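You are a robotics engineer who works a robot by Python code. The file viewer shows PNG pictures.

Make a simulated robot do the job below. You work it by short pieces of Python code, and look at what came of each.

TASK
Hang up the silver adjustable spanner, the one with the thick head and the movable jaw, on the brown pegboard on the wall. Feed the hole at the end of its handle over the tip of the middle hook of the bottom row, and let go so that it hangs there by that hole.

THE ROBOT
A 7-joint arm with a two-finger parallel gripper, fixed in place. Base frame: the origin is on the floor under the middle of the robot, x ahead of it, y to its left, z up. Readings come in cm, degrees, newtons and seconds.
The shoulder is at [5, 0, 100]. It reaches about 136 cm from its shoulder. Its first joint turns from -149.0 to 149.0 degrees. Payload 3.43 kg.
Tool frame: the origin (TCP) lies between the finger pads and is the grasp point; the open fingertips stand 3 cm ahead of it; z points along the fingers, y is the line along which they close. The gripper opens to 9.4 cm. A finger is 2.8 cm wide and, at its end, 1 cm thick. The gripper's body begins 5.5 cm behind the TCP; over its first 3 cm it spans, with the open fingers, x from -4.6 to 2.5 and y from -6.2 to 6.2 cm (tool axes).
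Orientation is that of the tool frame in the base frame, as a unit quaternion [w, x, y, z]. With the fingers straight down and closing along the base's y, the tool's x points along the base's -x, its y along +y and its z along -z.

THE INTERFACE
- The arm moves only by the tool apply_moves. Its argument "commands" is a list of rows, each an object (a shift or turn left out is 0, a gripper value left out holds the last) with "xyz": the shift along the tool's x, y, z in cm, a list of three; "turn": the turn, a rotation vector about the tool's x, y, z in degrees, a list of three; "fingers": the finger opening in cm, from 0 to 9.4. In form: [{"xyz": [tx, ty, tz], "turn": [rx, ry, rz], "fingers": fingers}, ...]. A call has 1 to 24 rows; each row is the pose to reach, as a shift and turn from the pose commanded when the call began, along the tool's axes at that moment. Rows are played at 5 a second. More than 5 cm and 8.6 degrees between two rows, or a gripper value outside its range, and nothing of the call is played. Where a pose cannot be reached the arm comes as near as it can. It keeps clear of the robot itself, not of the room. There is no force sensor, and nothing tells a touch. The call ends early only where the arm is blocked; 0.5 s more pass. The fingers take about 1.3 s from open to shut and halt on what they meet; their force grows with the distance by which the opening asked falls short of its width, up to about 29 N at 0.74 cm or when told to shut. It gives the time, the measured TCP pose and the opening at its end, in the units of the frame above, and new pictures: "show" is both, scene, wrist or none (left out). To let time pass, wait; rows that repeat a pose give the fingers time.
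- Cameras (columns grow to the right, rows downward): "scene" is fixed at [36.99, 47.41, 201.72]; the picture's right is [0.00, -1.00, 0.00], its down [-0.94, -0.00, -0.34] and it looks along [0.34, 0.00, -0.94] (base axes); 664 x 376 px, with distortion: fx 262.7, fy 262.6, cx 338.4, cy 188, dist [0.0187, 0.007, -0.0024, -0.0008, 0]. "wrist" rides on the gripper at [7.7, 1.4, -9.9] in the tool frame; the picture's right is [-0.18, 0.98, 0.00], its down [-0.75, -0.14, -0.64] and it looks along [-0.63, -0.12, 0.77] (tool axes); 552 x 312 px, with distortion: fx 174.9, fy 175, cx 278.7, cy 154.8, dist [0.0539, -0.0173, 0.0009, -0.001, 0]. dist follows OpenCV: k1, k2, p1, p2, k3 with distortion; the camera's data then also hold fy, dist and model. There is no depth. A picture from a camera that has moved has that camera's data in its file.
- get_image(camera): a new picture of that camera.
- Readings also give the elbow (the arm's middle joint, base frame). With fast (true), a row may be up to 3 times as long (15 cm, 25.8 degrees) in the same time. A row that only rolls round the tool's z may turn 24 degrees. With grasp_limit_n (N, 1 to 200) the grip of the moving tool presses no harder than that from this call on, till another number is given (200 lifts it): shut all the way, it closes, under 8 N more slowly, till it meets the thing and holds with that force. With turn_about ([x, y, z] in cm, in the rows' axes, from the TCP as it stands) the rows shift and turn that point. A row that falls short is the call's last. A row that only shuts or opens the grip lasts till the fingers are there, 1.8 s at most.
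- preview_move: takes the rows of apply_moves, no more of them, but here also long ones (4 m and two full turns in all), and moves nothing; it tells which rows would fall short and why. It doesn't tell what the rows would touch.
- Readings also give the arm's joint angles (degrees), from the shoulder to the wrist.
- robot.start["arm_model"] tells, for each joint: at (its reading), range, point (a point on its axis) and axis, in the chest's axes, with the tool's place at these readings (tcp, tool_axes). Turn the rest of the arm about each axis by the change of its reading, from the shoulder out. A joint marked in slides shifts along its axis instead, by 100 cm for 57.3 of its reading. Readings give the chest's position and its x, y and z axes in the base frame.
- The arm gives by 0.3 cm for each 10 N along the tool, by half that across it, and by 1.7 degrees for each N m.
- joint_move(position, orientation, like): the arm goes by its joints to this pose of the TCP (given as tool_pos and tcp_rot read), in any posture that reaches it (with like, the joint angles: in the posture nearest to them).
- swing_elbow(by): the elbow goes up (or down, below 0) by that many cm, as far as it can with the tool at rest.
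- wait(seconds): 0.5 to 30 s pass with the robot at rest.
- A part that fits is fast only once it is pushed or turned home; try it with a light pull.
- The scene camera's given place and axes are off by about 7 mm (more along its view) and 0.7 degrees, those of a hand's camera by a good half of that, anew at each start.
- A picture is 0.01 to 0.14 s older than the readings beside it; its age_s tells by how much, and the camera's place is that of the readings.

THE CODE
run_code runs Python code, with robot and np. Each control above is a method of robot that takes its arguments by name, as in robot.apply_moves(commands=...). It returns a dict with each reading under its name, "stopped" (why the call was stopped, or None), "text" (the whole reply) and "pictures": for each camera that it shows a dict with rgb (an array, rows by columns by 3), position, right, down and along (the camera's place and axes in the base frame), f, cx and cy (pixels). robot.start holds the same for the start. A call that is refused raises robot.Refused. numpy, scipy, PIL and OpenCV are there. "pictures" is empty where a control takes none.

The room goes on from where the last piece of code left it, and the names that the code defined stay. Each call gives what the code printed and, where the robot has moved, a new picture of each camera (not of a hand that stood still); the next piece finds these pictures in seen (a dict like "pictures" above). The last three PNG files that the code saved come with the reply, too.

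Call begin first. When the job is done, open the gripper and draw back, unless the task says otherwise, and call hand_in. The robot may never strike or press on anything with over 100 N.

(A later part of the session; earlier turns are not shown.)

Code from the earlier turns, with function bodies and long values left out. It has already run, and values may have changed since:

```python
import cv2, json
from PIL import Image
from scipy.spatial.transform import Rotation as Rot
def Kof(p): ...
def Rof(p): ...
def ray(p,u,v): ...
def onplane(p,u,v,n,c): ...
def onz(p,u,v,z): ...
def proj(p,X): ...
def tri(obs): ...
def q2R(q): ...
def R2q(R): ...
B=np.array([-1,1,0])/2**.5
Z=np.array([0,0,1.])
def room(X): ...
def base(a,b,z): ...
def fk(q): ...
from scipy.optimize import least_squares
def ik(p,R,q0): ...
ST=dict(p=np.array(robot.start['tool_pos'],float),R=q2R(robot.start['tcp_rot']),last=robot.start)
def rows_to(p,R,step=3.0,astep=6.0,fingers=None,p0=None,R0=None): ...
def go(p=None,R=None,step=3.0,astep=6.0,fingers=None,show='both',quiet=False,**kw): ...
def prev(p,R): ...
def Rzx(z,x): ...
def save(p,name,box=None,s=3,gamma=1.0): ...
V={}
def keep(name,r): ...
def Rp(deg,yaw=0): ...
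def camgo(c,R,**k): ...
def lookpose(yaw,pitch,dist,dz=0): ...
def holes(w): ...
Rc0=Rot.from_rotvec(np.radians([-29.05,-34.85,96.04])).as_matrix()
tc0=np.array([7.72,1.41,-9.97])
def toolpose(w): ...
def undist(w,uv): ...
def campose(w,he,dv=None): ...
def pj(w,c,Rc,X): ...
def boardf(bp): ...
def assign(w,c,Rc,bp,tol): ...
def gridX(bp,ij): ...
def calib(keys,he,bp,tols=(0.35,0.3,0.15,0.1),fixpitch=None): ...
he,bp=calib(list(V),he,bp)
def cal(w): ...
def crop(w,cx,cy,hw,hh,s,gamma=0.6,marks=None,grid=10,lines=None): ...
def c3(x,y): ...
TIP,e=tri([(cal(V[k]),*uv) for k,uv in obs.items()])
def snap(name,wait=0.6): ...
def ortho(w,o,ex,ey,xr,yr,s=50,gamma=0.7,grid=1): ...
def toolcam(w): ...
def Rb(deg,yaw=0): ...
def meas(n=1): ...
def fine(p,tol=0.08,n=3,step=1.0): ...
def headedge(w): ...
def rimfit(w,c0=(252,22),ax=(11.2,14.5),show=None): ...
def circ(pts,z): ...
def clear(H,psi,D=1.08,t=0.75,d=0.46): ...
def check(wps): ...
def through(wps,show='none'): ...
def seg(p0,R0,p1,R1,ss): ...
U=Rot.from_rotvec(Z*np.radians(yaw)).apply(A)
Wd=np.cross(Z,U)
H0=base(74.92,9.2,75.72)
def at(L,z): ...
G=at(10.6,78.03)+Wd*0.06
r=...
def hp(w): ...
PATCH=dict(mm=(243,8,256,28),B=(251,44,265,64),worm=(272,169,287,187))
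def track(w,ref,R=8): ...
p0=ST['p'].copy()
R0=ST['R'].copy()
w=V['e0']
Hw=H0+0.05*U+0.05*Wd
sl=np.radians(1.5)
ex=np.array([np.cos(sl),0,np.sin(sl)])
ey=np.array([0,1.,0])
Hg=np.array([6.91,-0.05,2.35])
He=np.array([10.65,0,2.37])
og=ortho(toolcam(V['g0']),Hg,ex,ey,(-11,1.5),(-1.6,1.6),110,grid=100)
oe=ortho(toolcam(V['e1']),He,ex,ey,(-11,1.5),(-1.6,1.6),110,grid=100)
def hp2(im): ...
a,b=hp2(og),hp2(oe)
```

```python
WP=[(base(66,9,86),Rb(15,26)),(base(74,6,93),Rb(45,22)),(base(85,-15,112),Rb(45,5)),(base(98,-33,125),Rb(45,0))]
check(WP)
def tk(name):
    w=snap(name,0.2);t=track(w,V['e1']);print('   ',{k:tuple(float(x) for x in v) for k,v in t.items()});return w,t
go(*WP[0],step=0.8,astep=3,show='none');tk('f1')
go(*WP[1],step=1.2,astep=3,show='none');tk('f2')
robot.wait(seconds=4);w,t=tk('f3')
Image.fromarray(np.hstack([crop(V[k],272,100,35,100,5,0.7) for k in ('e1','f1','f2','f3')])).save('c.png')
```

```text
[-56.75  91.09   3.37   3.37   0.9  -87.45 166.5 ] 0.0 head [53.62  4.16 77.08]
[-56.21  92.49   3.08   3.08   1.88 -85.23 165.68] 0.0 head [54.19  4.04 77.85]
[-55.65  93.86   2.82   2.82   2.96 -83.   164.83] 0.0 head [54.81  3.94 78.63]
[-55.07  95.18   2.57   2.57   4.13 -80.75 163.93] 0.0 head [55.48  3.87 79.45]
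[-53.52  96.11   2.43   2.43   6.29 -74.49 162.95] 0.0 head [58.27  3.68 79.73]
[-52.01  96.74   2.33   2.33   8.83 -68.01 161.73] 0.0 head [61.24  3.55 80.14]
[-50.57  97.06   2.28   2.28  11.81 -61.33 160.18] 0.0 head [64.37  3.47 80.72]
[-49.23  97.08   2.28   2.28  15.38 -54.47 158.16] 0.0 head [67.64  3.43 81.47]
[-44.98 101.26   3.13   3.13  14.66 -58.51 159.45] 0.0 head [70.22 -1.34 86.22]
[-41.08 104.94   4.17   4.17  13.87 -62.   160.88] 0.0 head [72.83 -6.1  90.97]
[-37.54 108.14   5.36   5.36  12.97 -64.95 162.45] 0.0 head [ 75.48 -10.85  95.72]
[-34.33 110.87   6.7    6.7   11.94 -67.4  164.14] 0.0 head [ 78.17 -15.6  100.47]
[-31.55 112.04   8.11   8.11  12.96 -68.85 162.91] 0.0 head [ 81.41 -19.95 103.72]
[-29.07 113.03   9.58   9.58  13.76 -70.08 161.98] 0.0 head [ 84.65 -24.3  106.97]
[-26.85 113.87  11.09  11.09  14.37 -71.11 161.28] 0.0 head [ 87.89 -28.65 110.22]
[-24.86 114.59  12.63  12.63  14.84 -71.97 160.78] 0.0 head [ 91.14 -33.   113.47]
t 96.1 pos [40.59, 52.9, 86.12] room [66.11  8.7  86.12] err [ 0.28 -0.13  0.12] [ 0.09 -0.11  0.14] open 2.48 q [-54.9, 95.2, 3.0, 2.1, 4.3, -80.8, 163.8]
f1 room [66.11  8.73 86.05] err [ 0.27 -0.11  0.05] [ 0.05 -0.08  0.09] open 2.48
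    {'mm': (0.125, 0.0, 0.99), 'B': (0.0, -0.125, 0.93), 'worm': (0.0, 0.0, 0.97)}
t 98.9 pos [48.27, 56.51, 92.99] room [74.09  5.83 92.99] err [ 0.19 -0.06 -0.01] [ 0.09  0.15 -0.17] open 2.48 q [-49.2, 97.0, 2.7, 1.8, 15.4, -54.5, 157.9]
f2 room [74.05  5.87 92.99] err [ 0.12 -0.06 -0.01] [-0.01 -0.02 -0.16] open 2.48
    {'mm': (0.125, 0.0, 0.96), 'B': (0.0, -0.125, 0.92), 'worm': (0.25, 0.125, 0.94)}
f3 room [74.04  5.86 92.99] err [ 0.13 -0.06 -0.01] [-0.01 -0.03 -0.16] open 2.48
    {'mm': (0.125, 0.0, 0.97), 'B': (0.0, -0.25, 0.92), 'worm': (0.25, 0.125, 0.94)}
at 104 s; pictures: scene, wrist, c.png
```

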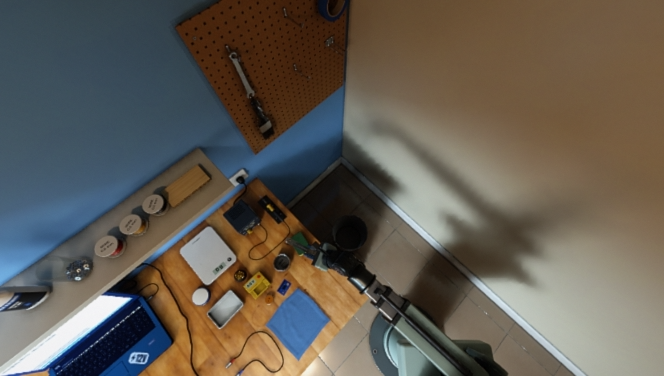

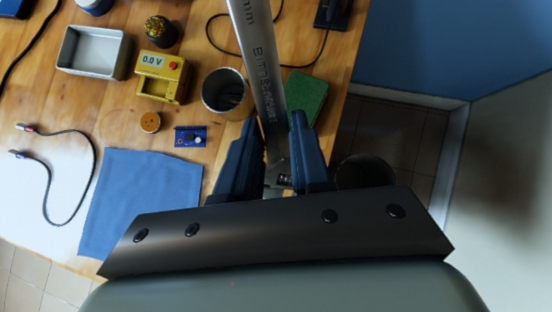

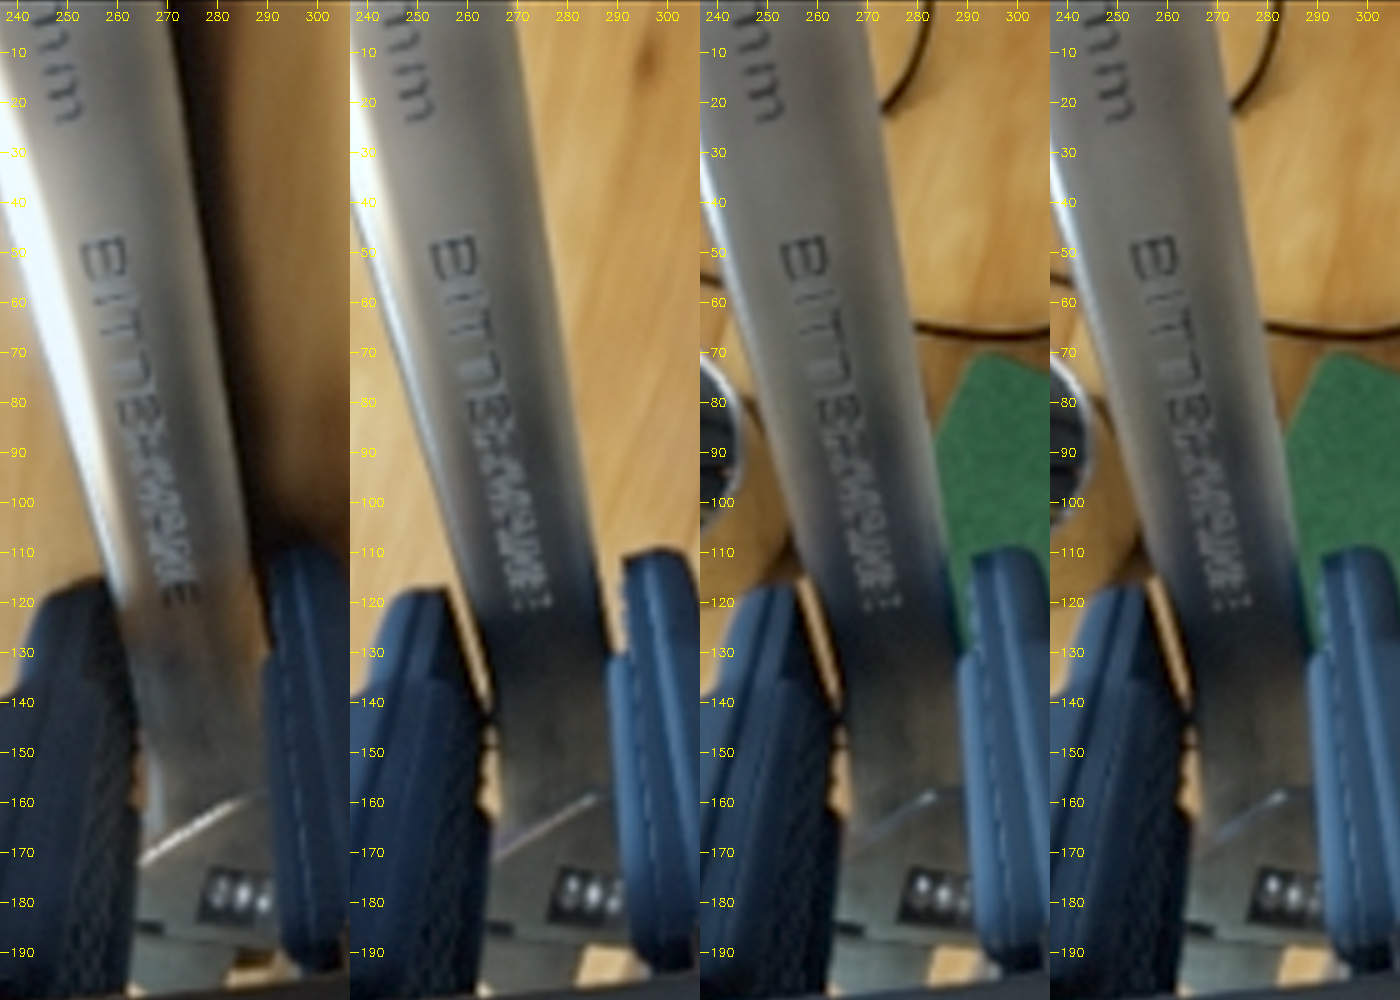

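```python
go(*WP[2],step=1.6,astep=3,show='none')
go(*WP[3],step=1.6,astep=3,show='none');tk('h0')
R=Rb(48);p=TIP-R@[4.5,3.5,8];print(room(p),room(p+R@[12,0,2.7]))
go(p,R,step=1.2,astep=3,show='none');w,t=tk('h1');save(w,'w1.png',gamma=0.7)
p=TIP-R@[4.5,-3.5,8]
go(p,R,step=1.2,astep=3,show='none');w,t=tk('h2');save(w,'w2.png',gamma=0.7)
```

```text
t 107.7 pos [70.9, 49.45, 111.73] room [ 85.1  -15.17 111.73] err [ 0.19 -0.05 -0.27] [ 0.18 -0.18 -0.12] open 2.48 q [-34.1, 110.7, 7.1, 6.3, 12.3, -67.5, 163.6]
t 111.5 pos [92.84, 46.03, 125.22] room [ 98.2  -33.1  125.22] err [0.21 0.07 0.22] [-0.15 -0.07 -0.37] open 2.48 q [-24.8, 114.7, 13.1, 12.3, 14.8, -72.0, 160.5]
h0 room [ 98.11 -33.1  125.21] err [0.15 0.01 0.21] [-0.07 -0.03 -0.31] open 2.48
    {'mm': (0.25, 0.0, 0.92), 'B': (0.125, -0.375, 0.77), 'worm': (0.25, 0.375, 0.89)}
[105.44 -30.75 128.93] [115.48 -30.75 136.04]
t 113.8 pos [96.28, 52.77, 129.05] room [105.39 -30.77 129.05] err [-0.02 -0.04  0.12] [ 0.08 -0.07 -0.01] open 2.48 q [-27.6, 114.9, 14.9, 14.1, 13.9, -69.0, 163.0]
h1 room [105.38 -30.8  129.01] err [-0.01 -0.08  0.08] [ 0.15 -0.08  0.02] open 2.48
    {'mm': (0.25, 0.0, 0.92), 'B': (0.125, -0.375, 0.76), 'worm': (0.25, 0.375, 0.89)}
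t 115.8 pos [101.39, 47.75, 129.02] room [105.46 -37.93 129.02] err [ 0.14 -0.11  0.09] [ 0.22 -0.12  0.05] open 2.48 q [-23.4, 114.4, 15.5, 14.7, 17.1, -69.4, 159.0]
h2 room [105.49 -37.88 129.04] err [ 0.12 -0.05  0.11] [ 0.21 -0.06  0.07] open 2.48
    {'mm': (0.25, 0.0, 0.91), 'B': (0.125, -0.375, 0.75), 'worm': (0.25, 0.5, 0.89)}
at 116 s; pictures: scene, wrist, w1.png, w2.png
```

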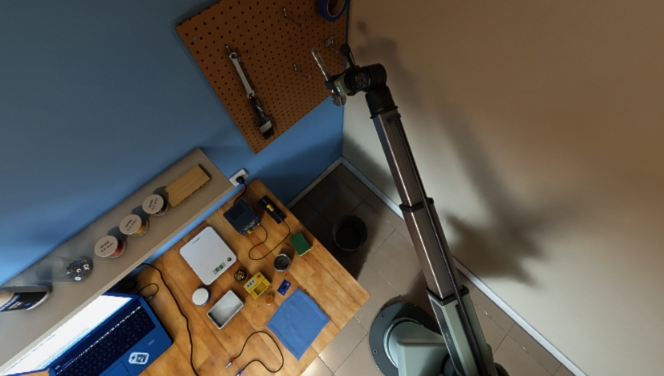

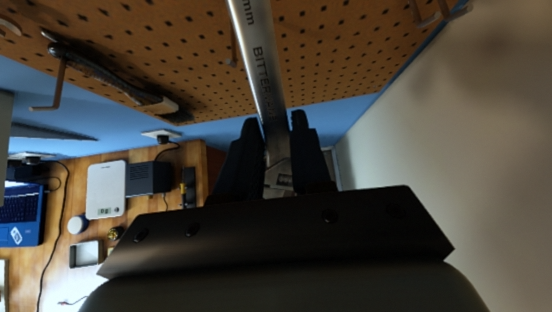

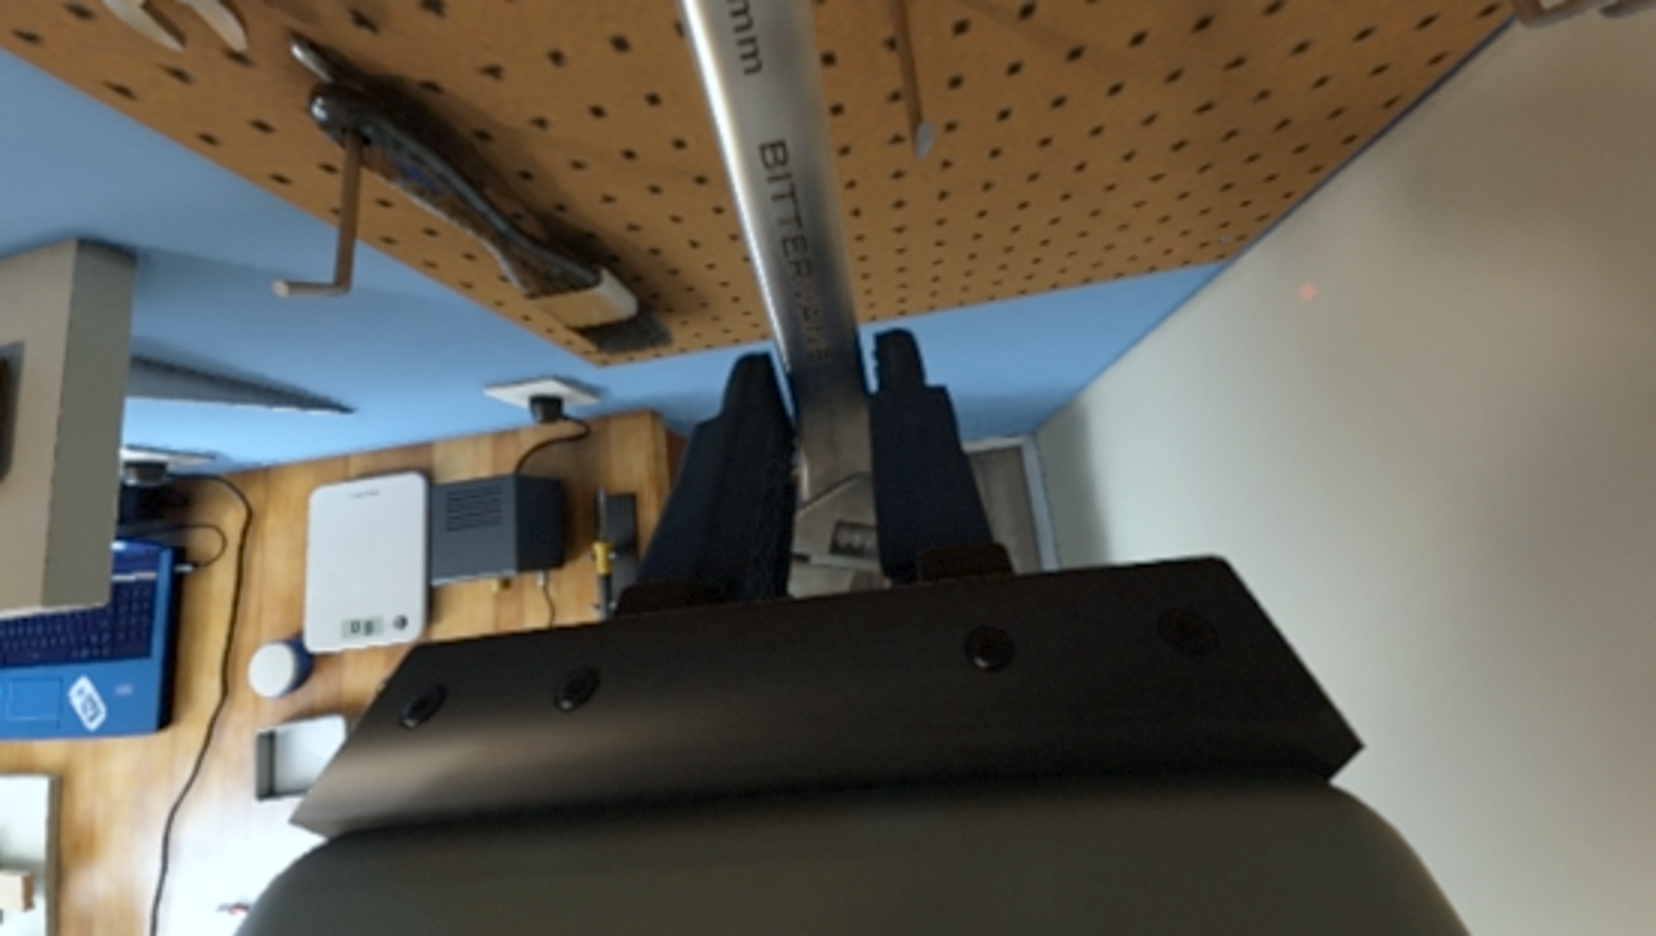

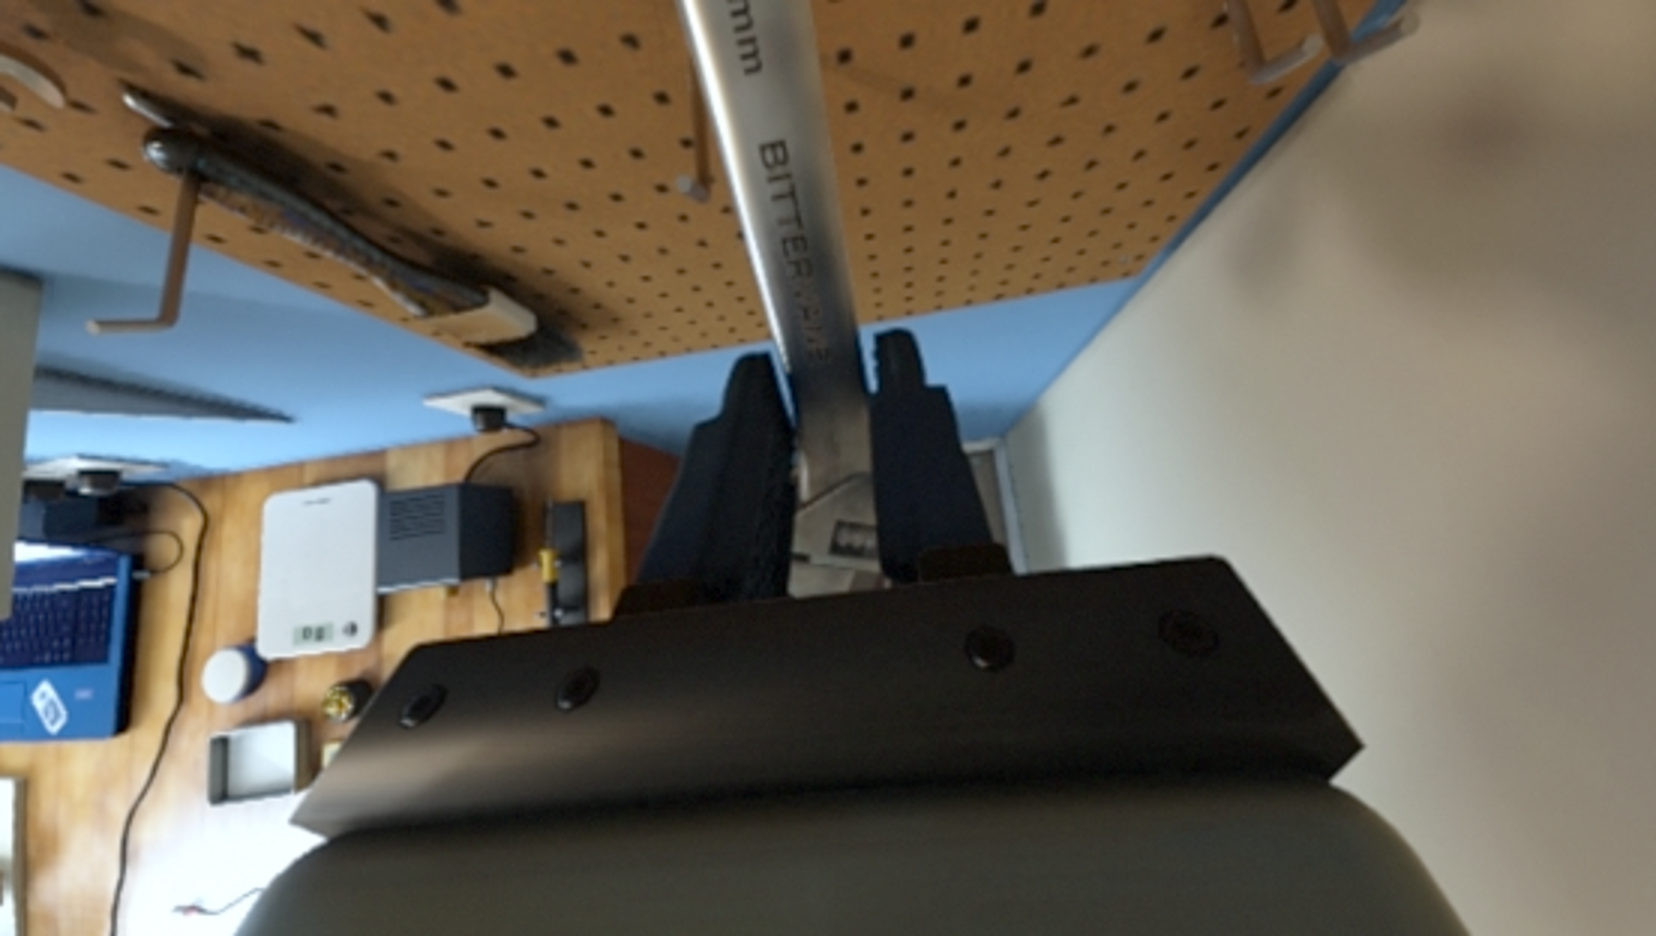

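```python
for k in ('h0','h1','h2'):V[k]['h']=holes(V[k]);print(len(V[k]['h']))
he_old=he.copy()
he,bp=calib(['b1','b2','b3','b4','b5','b6','b7','h0','h1','h2'],he,bp,tols=(0.2,0.15,0.12))
obs=dict(b1=c3(801,521),b2=c3(769,148),b3=c3(858,518),b4=c3(770,211),b5=(261.3,40.6),b6=(310.6,28.8))
TIP,e=tri([(cal(V[k]),*uv) for k,uv in obs.items()]);print(room(TIP),e)
print('knee',room(onplane(cal(V['b4']),*c3(778,105),B,room(TIP)[1])),'root',room(onplane(cal(V['b4']),*c3(1000,63),B,room(TIP)[1])))
KNEE=onplane(cal(V['b4']),*c3(778,105),B,room(TIP)[1]);ROOT=onplane(cal(V['b4']),*c3(1000,63),B,room(TIP)[1])
ims=[]
for k in ['h1','h2']:
    w=cal(V[k]);m=proj(w,[TIP,KNEE,KNEE+(ROOT-KNEE)*.3,KNEE+(ROOT-KNEE)*.6]);c=m[0];print(m);ims.append(crop(w,c[0],c[1]-12,22,32,14,marks=m))
Image.fromarray(np.hstack(ims)).save('h.png')
```

```text
63
94
95
he [-0.43  0.17  0.62  0.16 -0.11 -0.33] +- [0.03 0.03 0.05 0.04 0.06 0.05]
bp [122.704, -34.257, 126.749, 0.025, -0.101, 0.012, 2.543] +- [0.06 0.02 0.03 0.05 0.05 0.05 0.01]
b1 224 rms 0.22 [0.   0.06 0.02 0.03 0.01 0.03]
b2 174 rms 0.28 [-0.04 -0.01 -0.01  0.04  0.02  0.02]
b3 170 rms 0.32 [ 0.01 -0.02 -0.02 -0.02 -0.01 -0.02]
b4 73 rms 0.57 [-0.03 -0.04 -0.   -0.04 -0.07  0.03]
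b5 98 rms 0.53 [ 0.08  0.05  0.03 -0.04  0.06 -0.06]
b6 80 rms 0.48 [-0.02  0.   -0.02  0.01 -0.03  0.05]
b7 172 rms 0.41 [-0.   -0.04  0.02 -0.02  0.02 -0.05]
h0 62 rms 0.25 [ 0.02  0.01  0.03  0.02 -0.   -0.02]
h1 94 rms 0.33 [-0.01  0.03  0.01  0.04  0.01  0.02]
h2 95 rms 0.35 [-0.01 -0.03 -0.05 -0.03 -0.01  0.  ]
[114.41 -34.27 126.95] [0.08, 0.03, 0.03, 0.02, 0.04, 0.04]
knee [115.16 -34.27 125.14] root [122.26 -34.27 124.93]
[[308.25  43.6 ]
 [306.61  51.  ]
 [303.63  31.13]
 [300.74  11.93]]
[[227.56  61.18]
 [234.8   66.34]
 [233.14  47.17]
 [231.52  28.59]]
at 116 s; pictures: h.png
```

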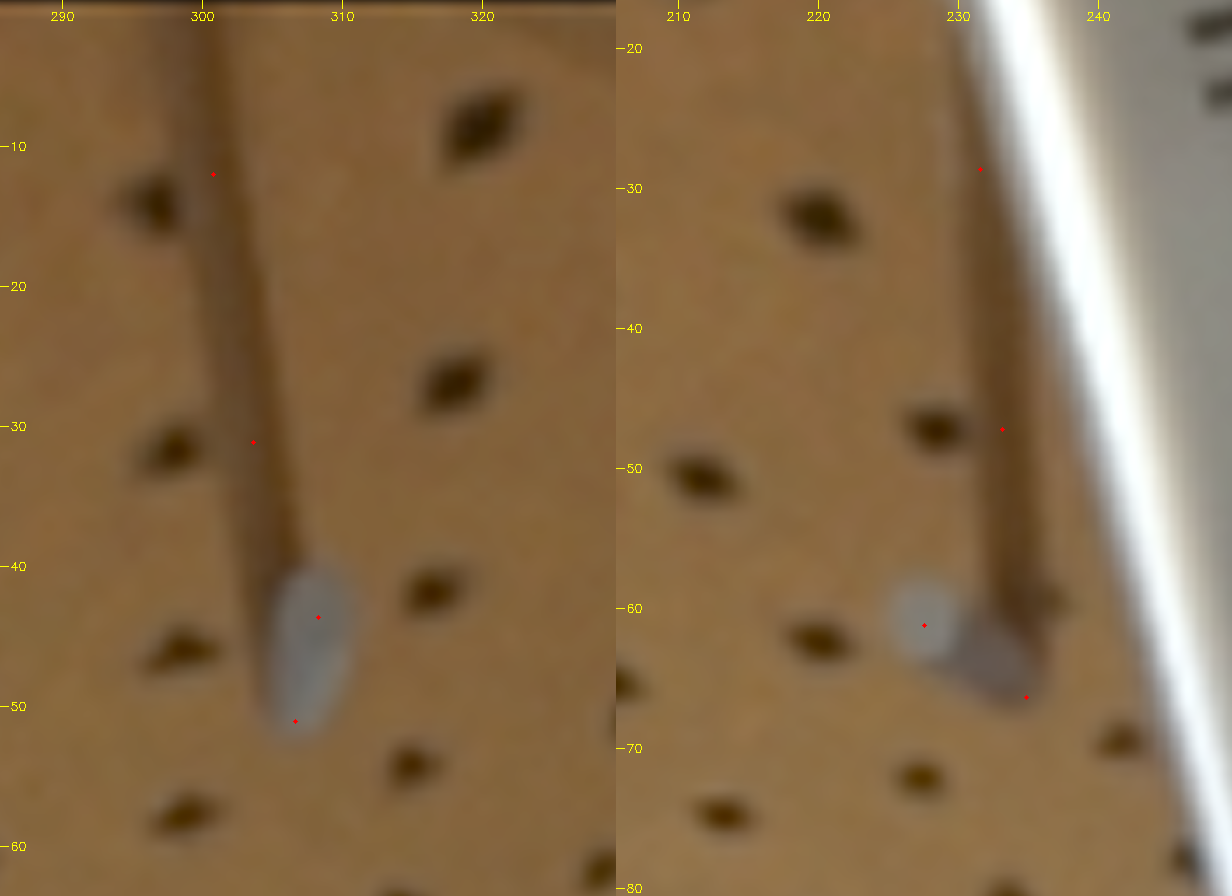

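```python
def camT(h): return tc0+h[:3],Rc0@Rot.from_rotvec(np.radians(h[3:])).as_matrix()
co,Ro=camT(he_old);cn,Rn=camT(he)
Htop=cn+Rn@Ro.T@(np.array([10.68,-0.02,2.36])-co);print('Htop',Htop)
HM0=Htop+np.array([-0.01,0,0.35])
T=toolcam(V['e1'])
PZ=dict(mm=2.27,B=2.23,worm=1.5)
PP={k:onplane(T,(b[0]+b[2]-1)/2,(b[1]+b[3]-1)/2,[0,0,1],PZ[k]) for k,b in PATCH.items()}
PIV=np.array([-1.3,0,2.45])
def xf(x,P): return Rot.from_rotvec(np.radians([0,x[0],x[1]])).apply(P-PIV)+PIV+x[2:5]
def inhand(t):
    P=np.array([PP[k] for k in PATCH]);d=np.array([t[k][:2] for k in PATCH]);u0=pj(T,cn,Rn,P)
    s=least_squares(lambda x:np.r_[((pj(T,cn,Rn,xf(x,P))-u0-d)/0.12).ravel(),x[2]/0.1,x[3]/0.03,x[4]/0.03],np.zeros(5));return s.x
x=inhand(track(V['h2'],V['e1']));print(x,xf(x,HM0))
IH=dict(x=x)
bH=room(TIP)[1]
tipR=room(TIP)[[0,2]];kneeR=np.array([115.19,125.13]);rootR=room(ROOT)[[0,2]]
wire=np.r_[np.linspace(tipR,kneeR,80),np.linspace(kneeR,rootR,250)]
e1=(kneeR-tipR)/np.linalg.norm(kneeR-tipR);e2=(rootR-kneeR)/np.linalg.norm(rootR-kneeR);inw=(e2-e1)/np.linalg.norm(e2-e1)
def state(name):
    w=snapq(name);t=track(w,V['e1']);x=inhand(t);IH['x']=x;Hm=xf(x,HM0)
    Hw=room(w['P']+w['Q']@Hm);zt=room(w['Q'][:,2]);psi=np.degrees(np.arctan2(zt[0],-zt[2]))-1.5+x[0]
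    print(name,'t',ST['last']['clock'],'hole',Hw,'psi %.1f'%psi,'inhand',x,'ncc',[v[2] for v in t.values()],'clear %.2f'%clear(Hw[[0,2]],psi,D=1.14),'open',ST['last']['opening'])
    return Hw,psi,x
def snapq(name):
    r=robot.apply_moves(commands=[dict(xyz=[0,0,0])],show='both');ST['last']=r
    w=keep(name,r);w['P'],w['Q']=toolpose(w);return w
OFF=dict(e=np.zeros(3))
def hole_to(H,psi,step=0.3,astep=1.5):
    x=IH['x'];R=Rb(psi+1.5-x[0]);Hm=xf(x,HM0);tgt=base(H[0],bH,H[1])+OFF['e']
    h0=ST['p']+ST['R']@Hm;rv=Rot.from_matrix(ST['R'].T@R).as_rotvec()
    n=int(np.ceil(max(1,np.linalg.norm(tgt-h0)/step,np.degrees(np.linalg.norm(rv))/astep)));assert n<=24
    wps=[]
    for s in np.arange(1,n+1)/n:
        Rs=ST['R']@Rot.from_rotvec(rv*s).as_matrix();wps.append((h0+(tgt-h0)*s-Rs@Hm,Rs))
    p0,R0=ST['p'],ST['R']
    r=robot.apply_moves(commands=[dict(xyz=(R0.T@(p-p0)).tolist(),turn=np.degrees(Rot.from_matrix(R0.T@R_).as_rotvec()).tolist()) for p,R_ in wps])
    ST['p'],ST['R']=wps[-1];ST['last']=r
    if r['stopped']: raise RuntimeError(r['text'])
def servo(H,psi,name,tol=0.1,n=3,gain=0.7,**k):
    hole_to(H,psi,**k)
    for i in range(n):
        Hw,ps,x=state(name);e=np.array([H[0],bH,H[1]])-Hw
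        if np.linalg.norm(e)<tol or i==n-1:break
        OFF['e']=OFF['e']+gain*base(*e);hole_to(H,psi)
    return Hw,ps,x
hole_to(tipR-e1*4,30,step=0.8,astep=2)
servo(tipR-e1*1.5,30,'i0',n=4);print('target',tipR-e1*1.5,bH,room(OFF['e']))
Image.fromarray(crop(V['i0']['scene'],305,75,35,30,14,0.6)).save('c.png')
```

```text
Htop [10.66  0.05  2.35]
[-1.28 -0.18 -0.01  0.01 -0.01] [10.63  0.02  2.96]
i0 t 120.4 hole [113.88 -34.38 128.37] psi 29.9 inhand [-1.52 -0.22 -0.01  0.01 -0.  ] ncc [0.91, 0.77, 0.89] clear 0.94 open 2.48
i0 t 121.3 hole [113.83 -34.31 128.3 ] psi 29.9 inhand [-1.52 -0.22 -0.01  0.01 -0.  ] ncc [0.91, 0.76, 0.88] clear 0.92 open 2.48
target [113.81 128.33] -34.267736156062995 [-0.04  0.08 -0.03]
at 121 s; pictures: scene, wrist, c.png
```

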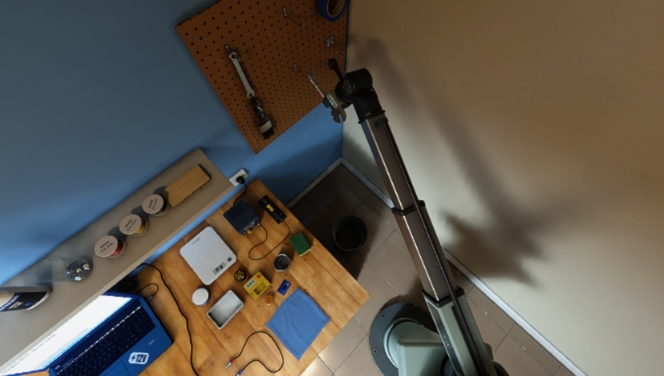

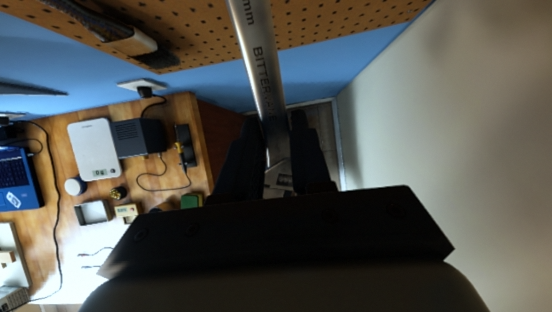

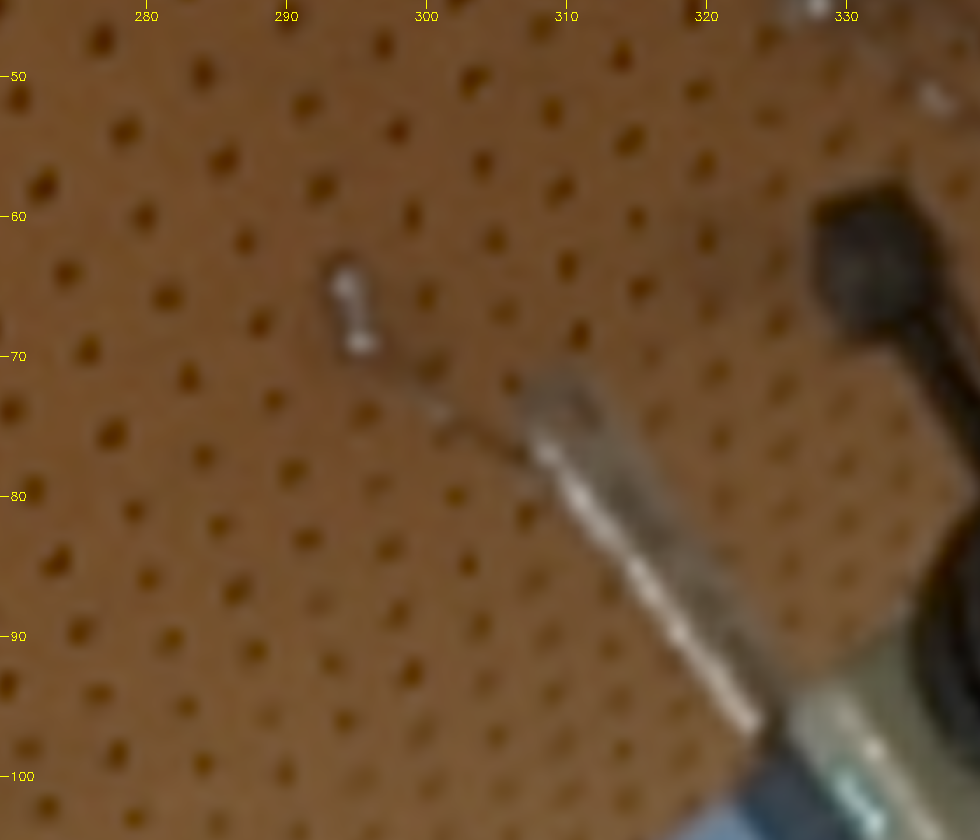

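```python
th0=IH['x'][0]
for i,s in enumerate([-0.8,-0.4,0.0,0.4,0.8]):
    Hw,ps,x=servo(tipR+e1*s,30,'i%d'%(i+1),tol=0.11,n=2,step=0.2)
    if abs(x[0]-th0)>0.7: print('shifted in grip');break
Image.fromarray(np.hstack([crop(V[k]['scene'],308,77,22,22,16,0.6) for k in ('i0','i%d'%(i+1))])).save('c.png')
```

```text
i1 t 122.7 hole [114.09 -34.12 127.77] psi 30.0 inhand [-1.52 -0.22 -0.01  0.01 -0.  ] ncc [0.91, 0.76, 0.89] clear 0.42 open 2.48
i1 t 123.5 hole [114.05 -34.27 127.62] psi 30.0 inhand [-1.52 -0.22 -0.01  0.01 -0.  ] ncc [0.91, 0.76, 0.89] clear 0.44 open 2.48
i2 t 124.6 hole [114.28 -34.28 127.22] psi 30.0 inhand [-1.52 -0.22 -0.01  0.01 -0.  ] ncc [0.91, 0.76, 0.89] clear 0.30 open 2.48
i3 t 125.6 hole [114.47 -34.42 126.82] psi 29.9 inhand [-1.5  -0.16 -0.01  0.01 -0.  ] ncc [0.91, 0.77, 0.89] clear 0.29 open 2.48
i3 t 126.4 hole [114.44 -34.28 126.93] psi 30.0 inhand [-1.52 -0.22 -0.01  0.01 -0.  ] ncc [0.91, 0.77, 0.89] clear 0.27 open 2.48
i4 t 127.4 hole [114.59 -34.4  126.53] psi 29.9 inhand [-1.56 -0.19 -0.01  0.01 -0.  ] ncc [0.91, 0.78, 0.89] clear 0.29 open 2.48
i4 t 128.5 hole [114.5  -34.07 126.69] psi 29.8 inhand [-1.69 -0.2  -0.01  0.01 -0.01] ncc [0.91, 0.77, 0.89] clear 0.29 open 2.48
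i5 t 129.5 hole [114.74 -34.18 126.23] psi 29.8 inhand [-1.69 -0.2  -0.01  0.01 -0.01] ncc [0.91, 0.77, 0.89] clear 0.27 open 2.48
at 130 s; pictures: scene, wrist, c.png
```

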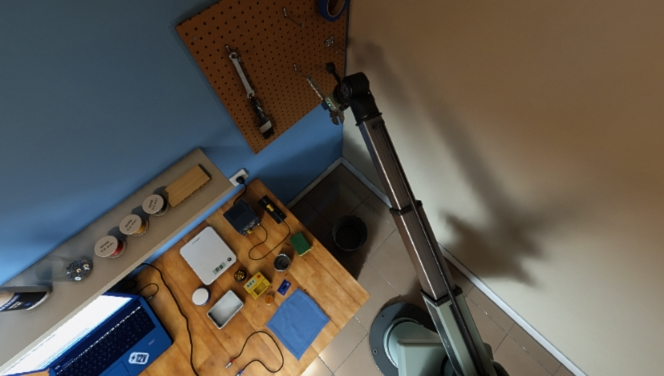

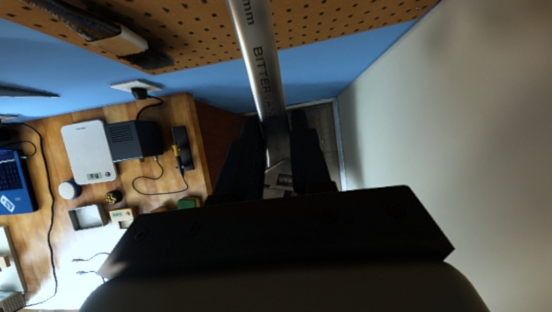

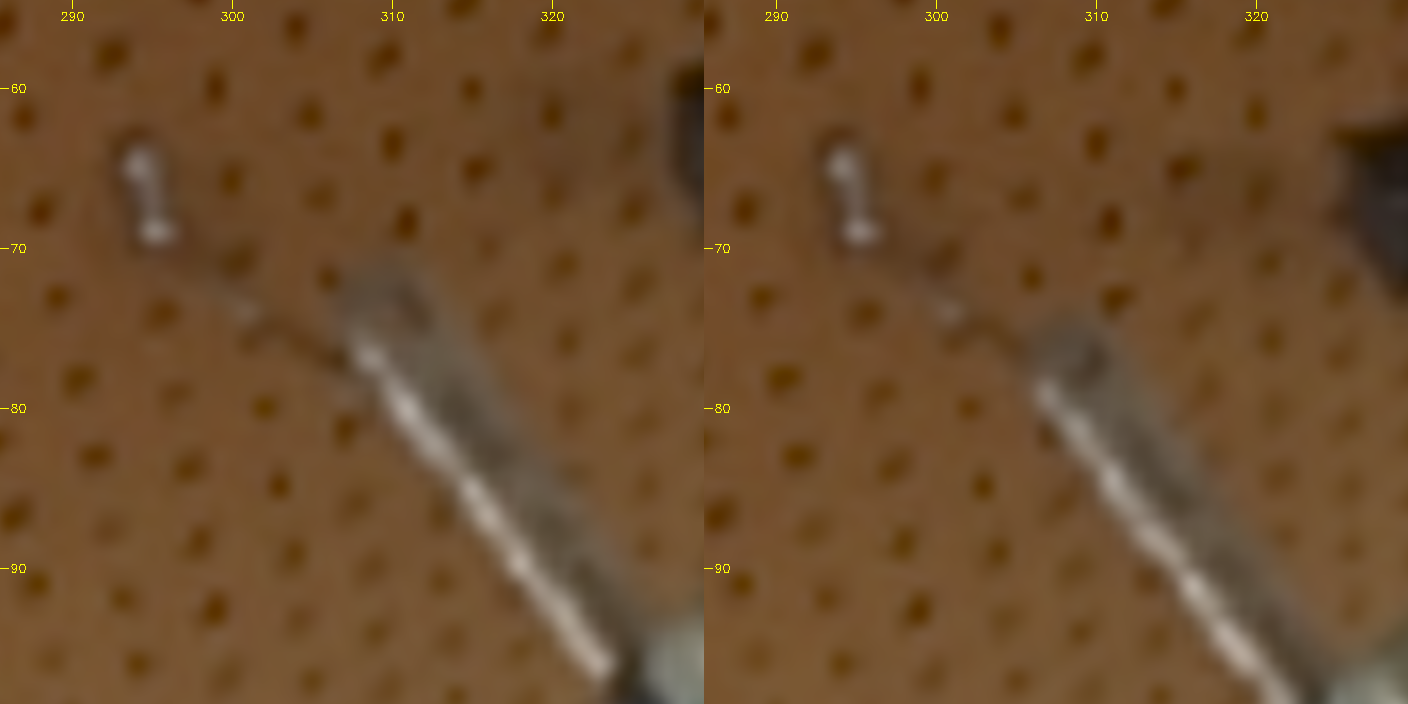

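```python
PATH=[(kneeR-e1*0.8,33),(kneeR-e1*0.55+inw*0.02,38),(kneeR-e1*0.35+inw*0.05,44),(kneeR-e1*0.15+inw*0.09,50),(kneeR+inw*0.12,55),(kneeR+e2*0.15+inw*0.09,60),(kneeR+e2*0.35+inw*0.05,66),(kneeR+e2*0.55+inw*0.02,72),(kneeR+e2*0.8,77)]
th0=IH['x'][0]
for i,(H,psi) in enumerate(PATH):
    hole_to(H,psi,step=0.15,astep=1.2);Hw,ps,x=state('k%d'%i);e=np.array([H[0],bH,H[1]])-Hw;print('    e',e)
    OFF['e']=OFF['e']+0.4*base(*e)
    if abs(x[0]-th0)>1.5 or abs(x[1])>1.2 or np.abs(x[2:]).max()>0.1 or np.linalg.norm(e)>0.35: print('shifted');break
Image.fromarray(np.hstack([crop(V[k]['scene'],308,80,22,22,16,0.6) for k in ('k2','k%d'%i)])).save('c.png')
```

```text
k0 t 130.8 hole [114.68 -34.15 125.96] psi 32.9 inhand [-1.56 -0.19 -0.01  0.01 -0.  ] ncc [0.91, 0.77, 0.89] clear 0.13 open 2.48
    e [ 0.19 -0.12 -0.09]
k1 t 132.6 hole [114.9  -34.2  125.61] psi 37.7 inhand [-1.75 -0.21 -0.01  0.02  0.01] ncc [0.91, 0.76, 0.88] clear 0.15 open 2.48
    e [ 0.08 -0.07  0.04]
k2 t 134.4 hole [115.01 -34.25 125.6 ] psi 44.1 inhand [-1.92 -0.2  -0.01  0.02 -0.  ] ncc [0.91, 0.77, 0.89] clear 0.15 open 2.48
    e [ 0.07 -0.02 -0.1 ]
k3 t 136.3 hole [115.26 -34.26 125.28] psi 50.0 inhand [-2.   -0.17 -0.01  0.02 -0.  ] ncc [0.91, 0.76, 0.88] clear 0.14 open 2.48
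    e [-0.07 -0.01  0.06]
k4 t 137.9 hole [115.35 -34.31 125.23] psi 54.4 inhand [-2.54 -0.19 -0.01  0.02 -0.01] ncc [0.91, 0.78, 0.87] clear 0.14 open 2.48
    e [-0.09  0.04  0.  ]
k5 t 139.6 hole [115.54 -34.23 125.02] psi 58.6 inhand [-3.99 -0.26 -0.01  0.02 -0.02] ncc [0.88, 0.76, 0.87] clear -0.02 open 2.48
    e [-0.15 -0.04  0.18]
shifted
at 140 s; pictures: scene, wrist, c.png
```

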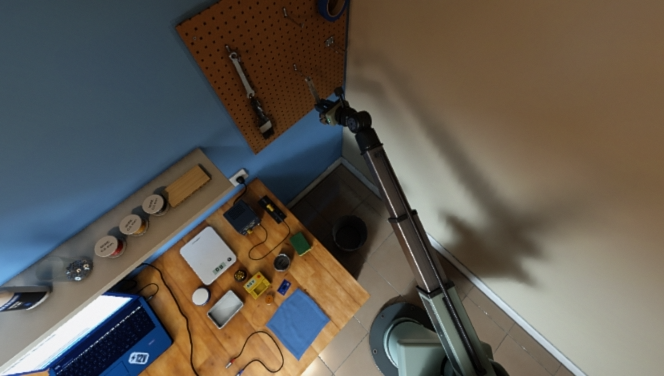

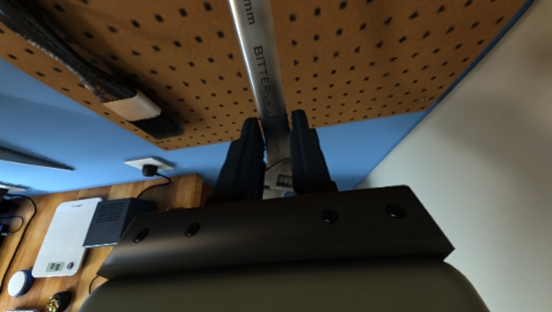

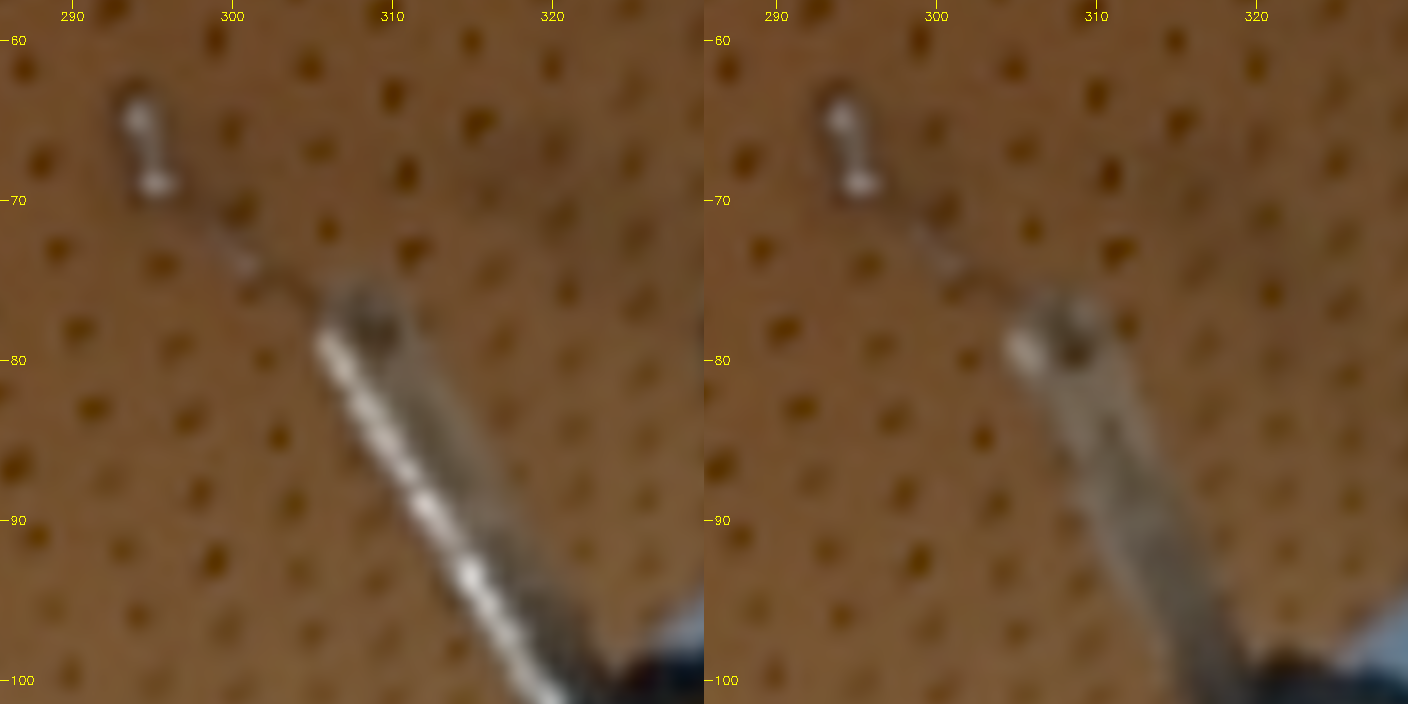

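```python
for k in ('i5','k3','k4','k5'):print(k,{a:tuple(float(x) for x in v) for a,v in track(V[k],V['e1']).items()},{a:tuple(float(x) for x in v) for a,v in track(V[k],V['k3']).items()})
Image.fromarray(np.hstack([crop(V[k],268,100,38,100,5,0.55) for k in ('e1','k3','k4','k5')])).save('c.png')
w=V['k5'];w['h']=holes(w);print(len(w['h']))
def refine(w):
    w['h']=holes(w);dv=np.zeros(6)
    for tol in (0.2,0.12):
        ij,uv=assign(w,*campose(w,he,dv),bp,tol)
        def f(dv):
            e=(pj(w,*campose(w,he,dv),gridX(bp,ij))-uv).ravel()/0.5;return np.r_[e/(1+e*e/4)**.25,dv[:3]/0.07,dv[3:]/0.08]
        dv=least_squares(f,dv).x
    return w['P']+dv[:3],Rot.from_rotvec(np.radians(dv[3:])).as_matrix()@w['Q'],len(ij)
for k in ('k0','k1','k2','k3','k4','k5'):
    P,Q,n=refine(V[k]);x=inhand(track(V[k],V['e1']));print(k,n,room(P+Q@xf(x,HM0)))
```

```text
i5 {'mm': (0.375, 0.0, 0.91), 'B': (0.125, -0.5, 0.77), 'worm': (0.25, 0.625, 0.89)} {'mm': (-0.25, 0.0, 0.99), 'B': (-0.125, 0.25, 0.99), 'worm': (0.0, -0.125, 0.99)}
k3 {'mm': (0.625, -0.125, 0.91), 'B': (0.375, -0.75, 0.76), 'worm': (0.25, 0.625, 0.88)} {'mm': (0.0, 0.0, 1.0), 'B': (0.0, 0.0, 1.0), 'worm': (0.0, 0.0, 1.0)}
k4 {'mm': (0.75, -0.125, 0.91), 'B': (0.375, -0.875, 0.78), 'worm': (0.25, 0.875, 0.87)} {'mm': (0.125, 0.0, 1.0), 'B': (0.0, -0.125, 0.99), 'worm': (0.0, 0.125, 1.0)}
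k5 {'mm': (1.125, 0.0, 0.88), 'B': (0.625, -1.25, 0.76), 'worm': (0.25, 1.375, 0.87)} {'mm': (0.625, 0.0, 0.98), 'B': (0.375, -0.625, 0.98), 'worm': (0.0, 0.625, 0.99)}
114
k0 52 [114.78 -34.16 125.96]
k1 70 [114.98 -34.22 125.59]
k2 82 [115.02 -34.2  125.57]
k3 98 [115.24 -34.21 125.3 ]
k4 102 [115.36 -34.28 125.24]
k5 113 [115.55 -34.21 125.04]
at 140 s; pictures: c.png
```

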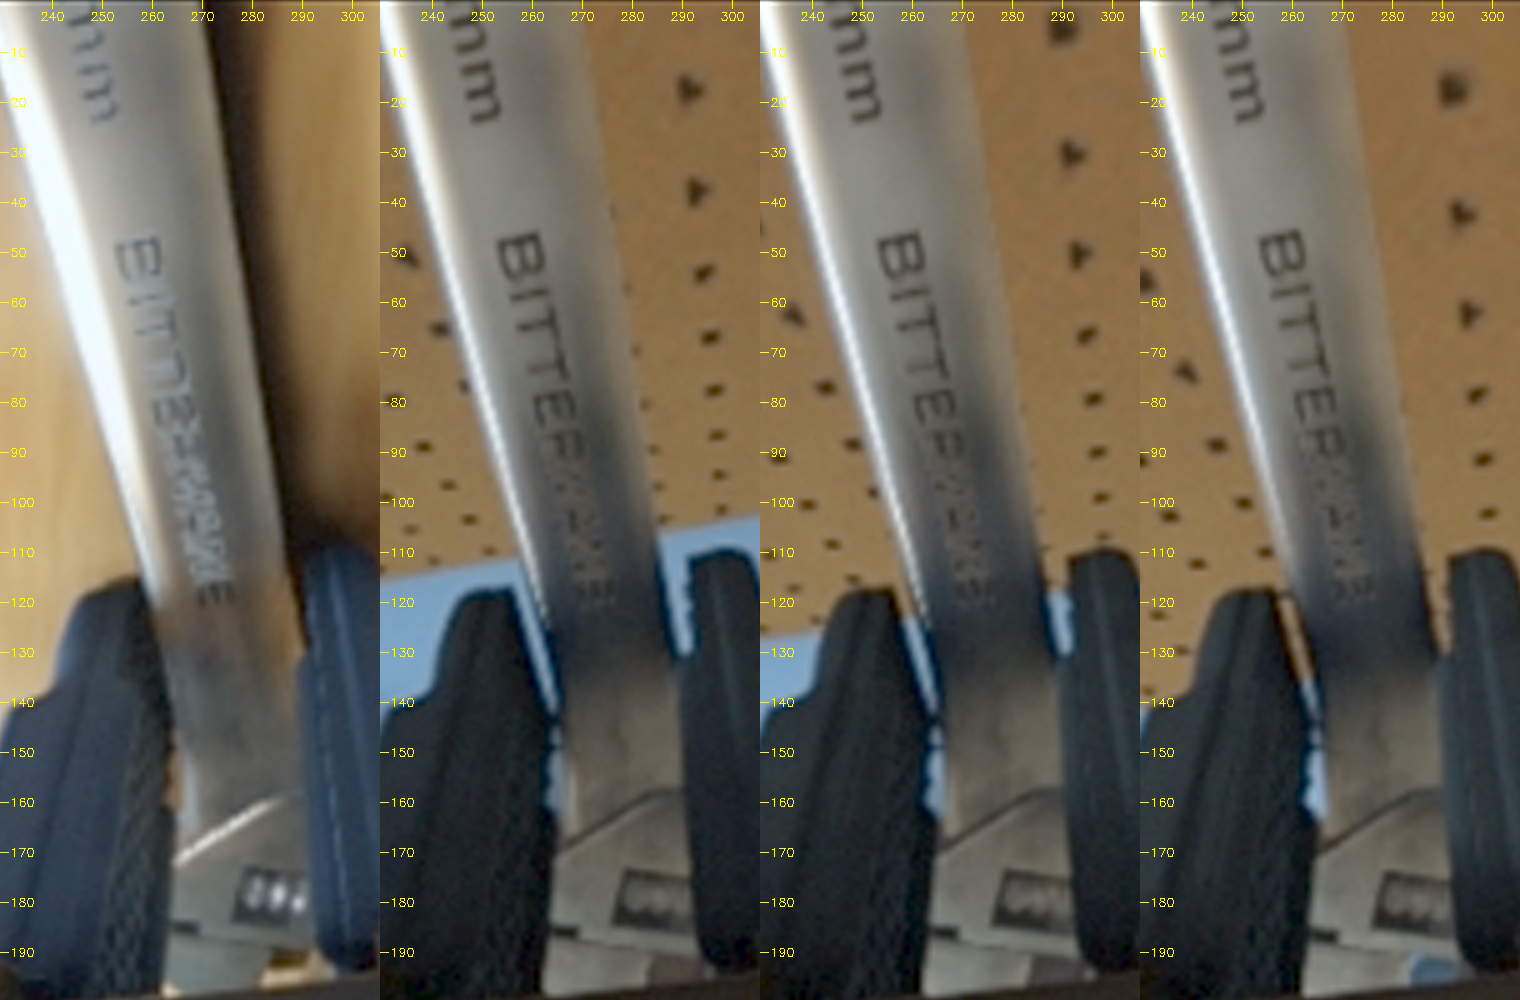

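```python
tk3=track(V['k3'],V['e1'])
def track2(w):
    t=track(w,V['k3']);return {k:(t[k][0]+tk3[k][0],t[k][1]+tk3[k][1],t[k][2]) for k in t}
def inhand(t):
    P=np.array([PP[k] for k in PATCH]);d=np.array([t[k][:2] for k in PATCH]);u0=pj(T,cn,Rn,P)
    s=least_squares(lambda x:np.r_[((pj(T,cn,Rn,xf(x,P))-u0-d)/0.1).ravel(),x[1]/0.2,x[2]/0.1,x[3]/0.03,x[4]/0.08],np.zeros(5));return s.x
def state(name):
    w=snapq(name);t=track2(w);x=inhand(t);IH['x']=x;Hm=xf(x,HM0);P,Q,n=refine(w)
    Hw=room(P+Q@Hm);zt=room(Q[:,2]);psi=np.degrees(np.arctan2(zt[0],-zt[2]))-1.5+x[0]
    print(name,'t',ST['last']['clock'],'hole',Hw,'psi %.1f'%psi,'inhand',x,'ncc',[v[2] for v in t.values()],'clear %.2f'%clear(Hw[[0,2]],psi,D=1.14),'open',ST['last']['opening'],n)
    return Hw,psi,x
Hw,ps,x=state('k6');print('OFF',room(OFF['e']),'cmd hole',room(ST['p']+ST['R']@xf(x,HM0)))
up=np.array([0,0.05])
PATH=[(kneeR+e2*0.32+up*2,61),(kneeR+e2*0.45+up*1.5,65),(kneeR+e2*0.65+up,69),(kneeR+e2*0.9+up,73)]
for i,(H,psi) in enumerate(PATH):
    th0=IH['x'][0]
    hole_to(H,psi,step=0.08,astep=0.6);Hw,ps,x=state('m%d'%i);e=np.array([H[0],bH,H[1]])-Hw;print('    e',e)
    OFF['e']=OFF['e']+0.3*base(*e)
    if abs(x[0]-th0)>1.2 or abs(x[1])>1.2 or np.abs(x[2:]).max()>0.15 or np.linalg.norm(e)>0.35: print('shifted');break
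```

```text
k6 t 139.9 hole [115.52 -34.23 125.06] psi 58.8 inhand [-3.85 -0.2  -0.01  0.02 -0.02] ncc [0.99, 0.98, 0.99] clear 0.02 open 2.48 115
OFF [-0.1   0.09  0.07] cmd hole [115.58 -34.16 125.06]
m0 t 141.3 hole [115.39 -34.24 125.29] psi 61.2 inhand [-3.59 -0.16 -0.01  0.02 -0.02] ncc [0.99, 0.98, 0.99] clear 0.10 open 2.48 114
    e [ 0.11 -0.03 -0.07]
m1 t 143.3 hole [115.62 -34.33 125.27] psi 65.1 inhand [-3.59 -0.11 -0.01  0.01 -0.02] ncc [0.98, 0.98, 0.99] clear 0.03 open 2.48 116
    e [ 0.02  0.07 -0.08]
m2 t 145.4 hole [115.86 -34.28 125.15] psi 68.8 inhand [-3.69 -0.11 -0.01  0.02 -0.03] ncc [0.98, 0.98, 0.99] clear 0.14 open 2.48 117
    e [-0.02  0.01  0.01]
m3 t 147.4 hole [116.09 -34.19 125.16] psi 72.9 inhand [-3.68 -0.16 -0.01  0.02 -0.04] ncc [0.98, 0.98, 0.98] clear 0.16 open 2.48 118
    e [-0.   -0.08 -0.01]
at 147 s; pictures: scene, wrist
```

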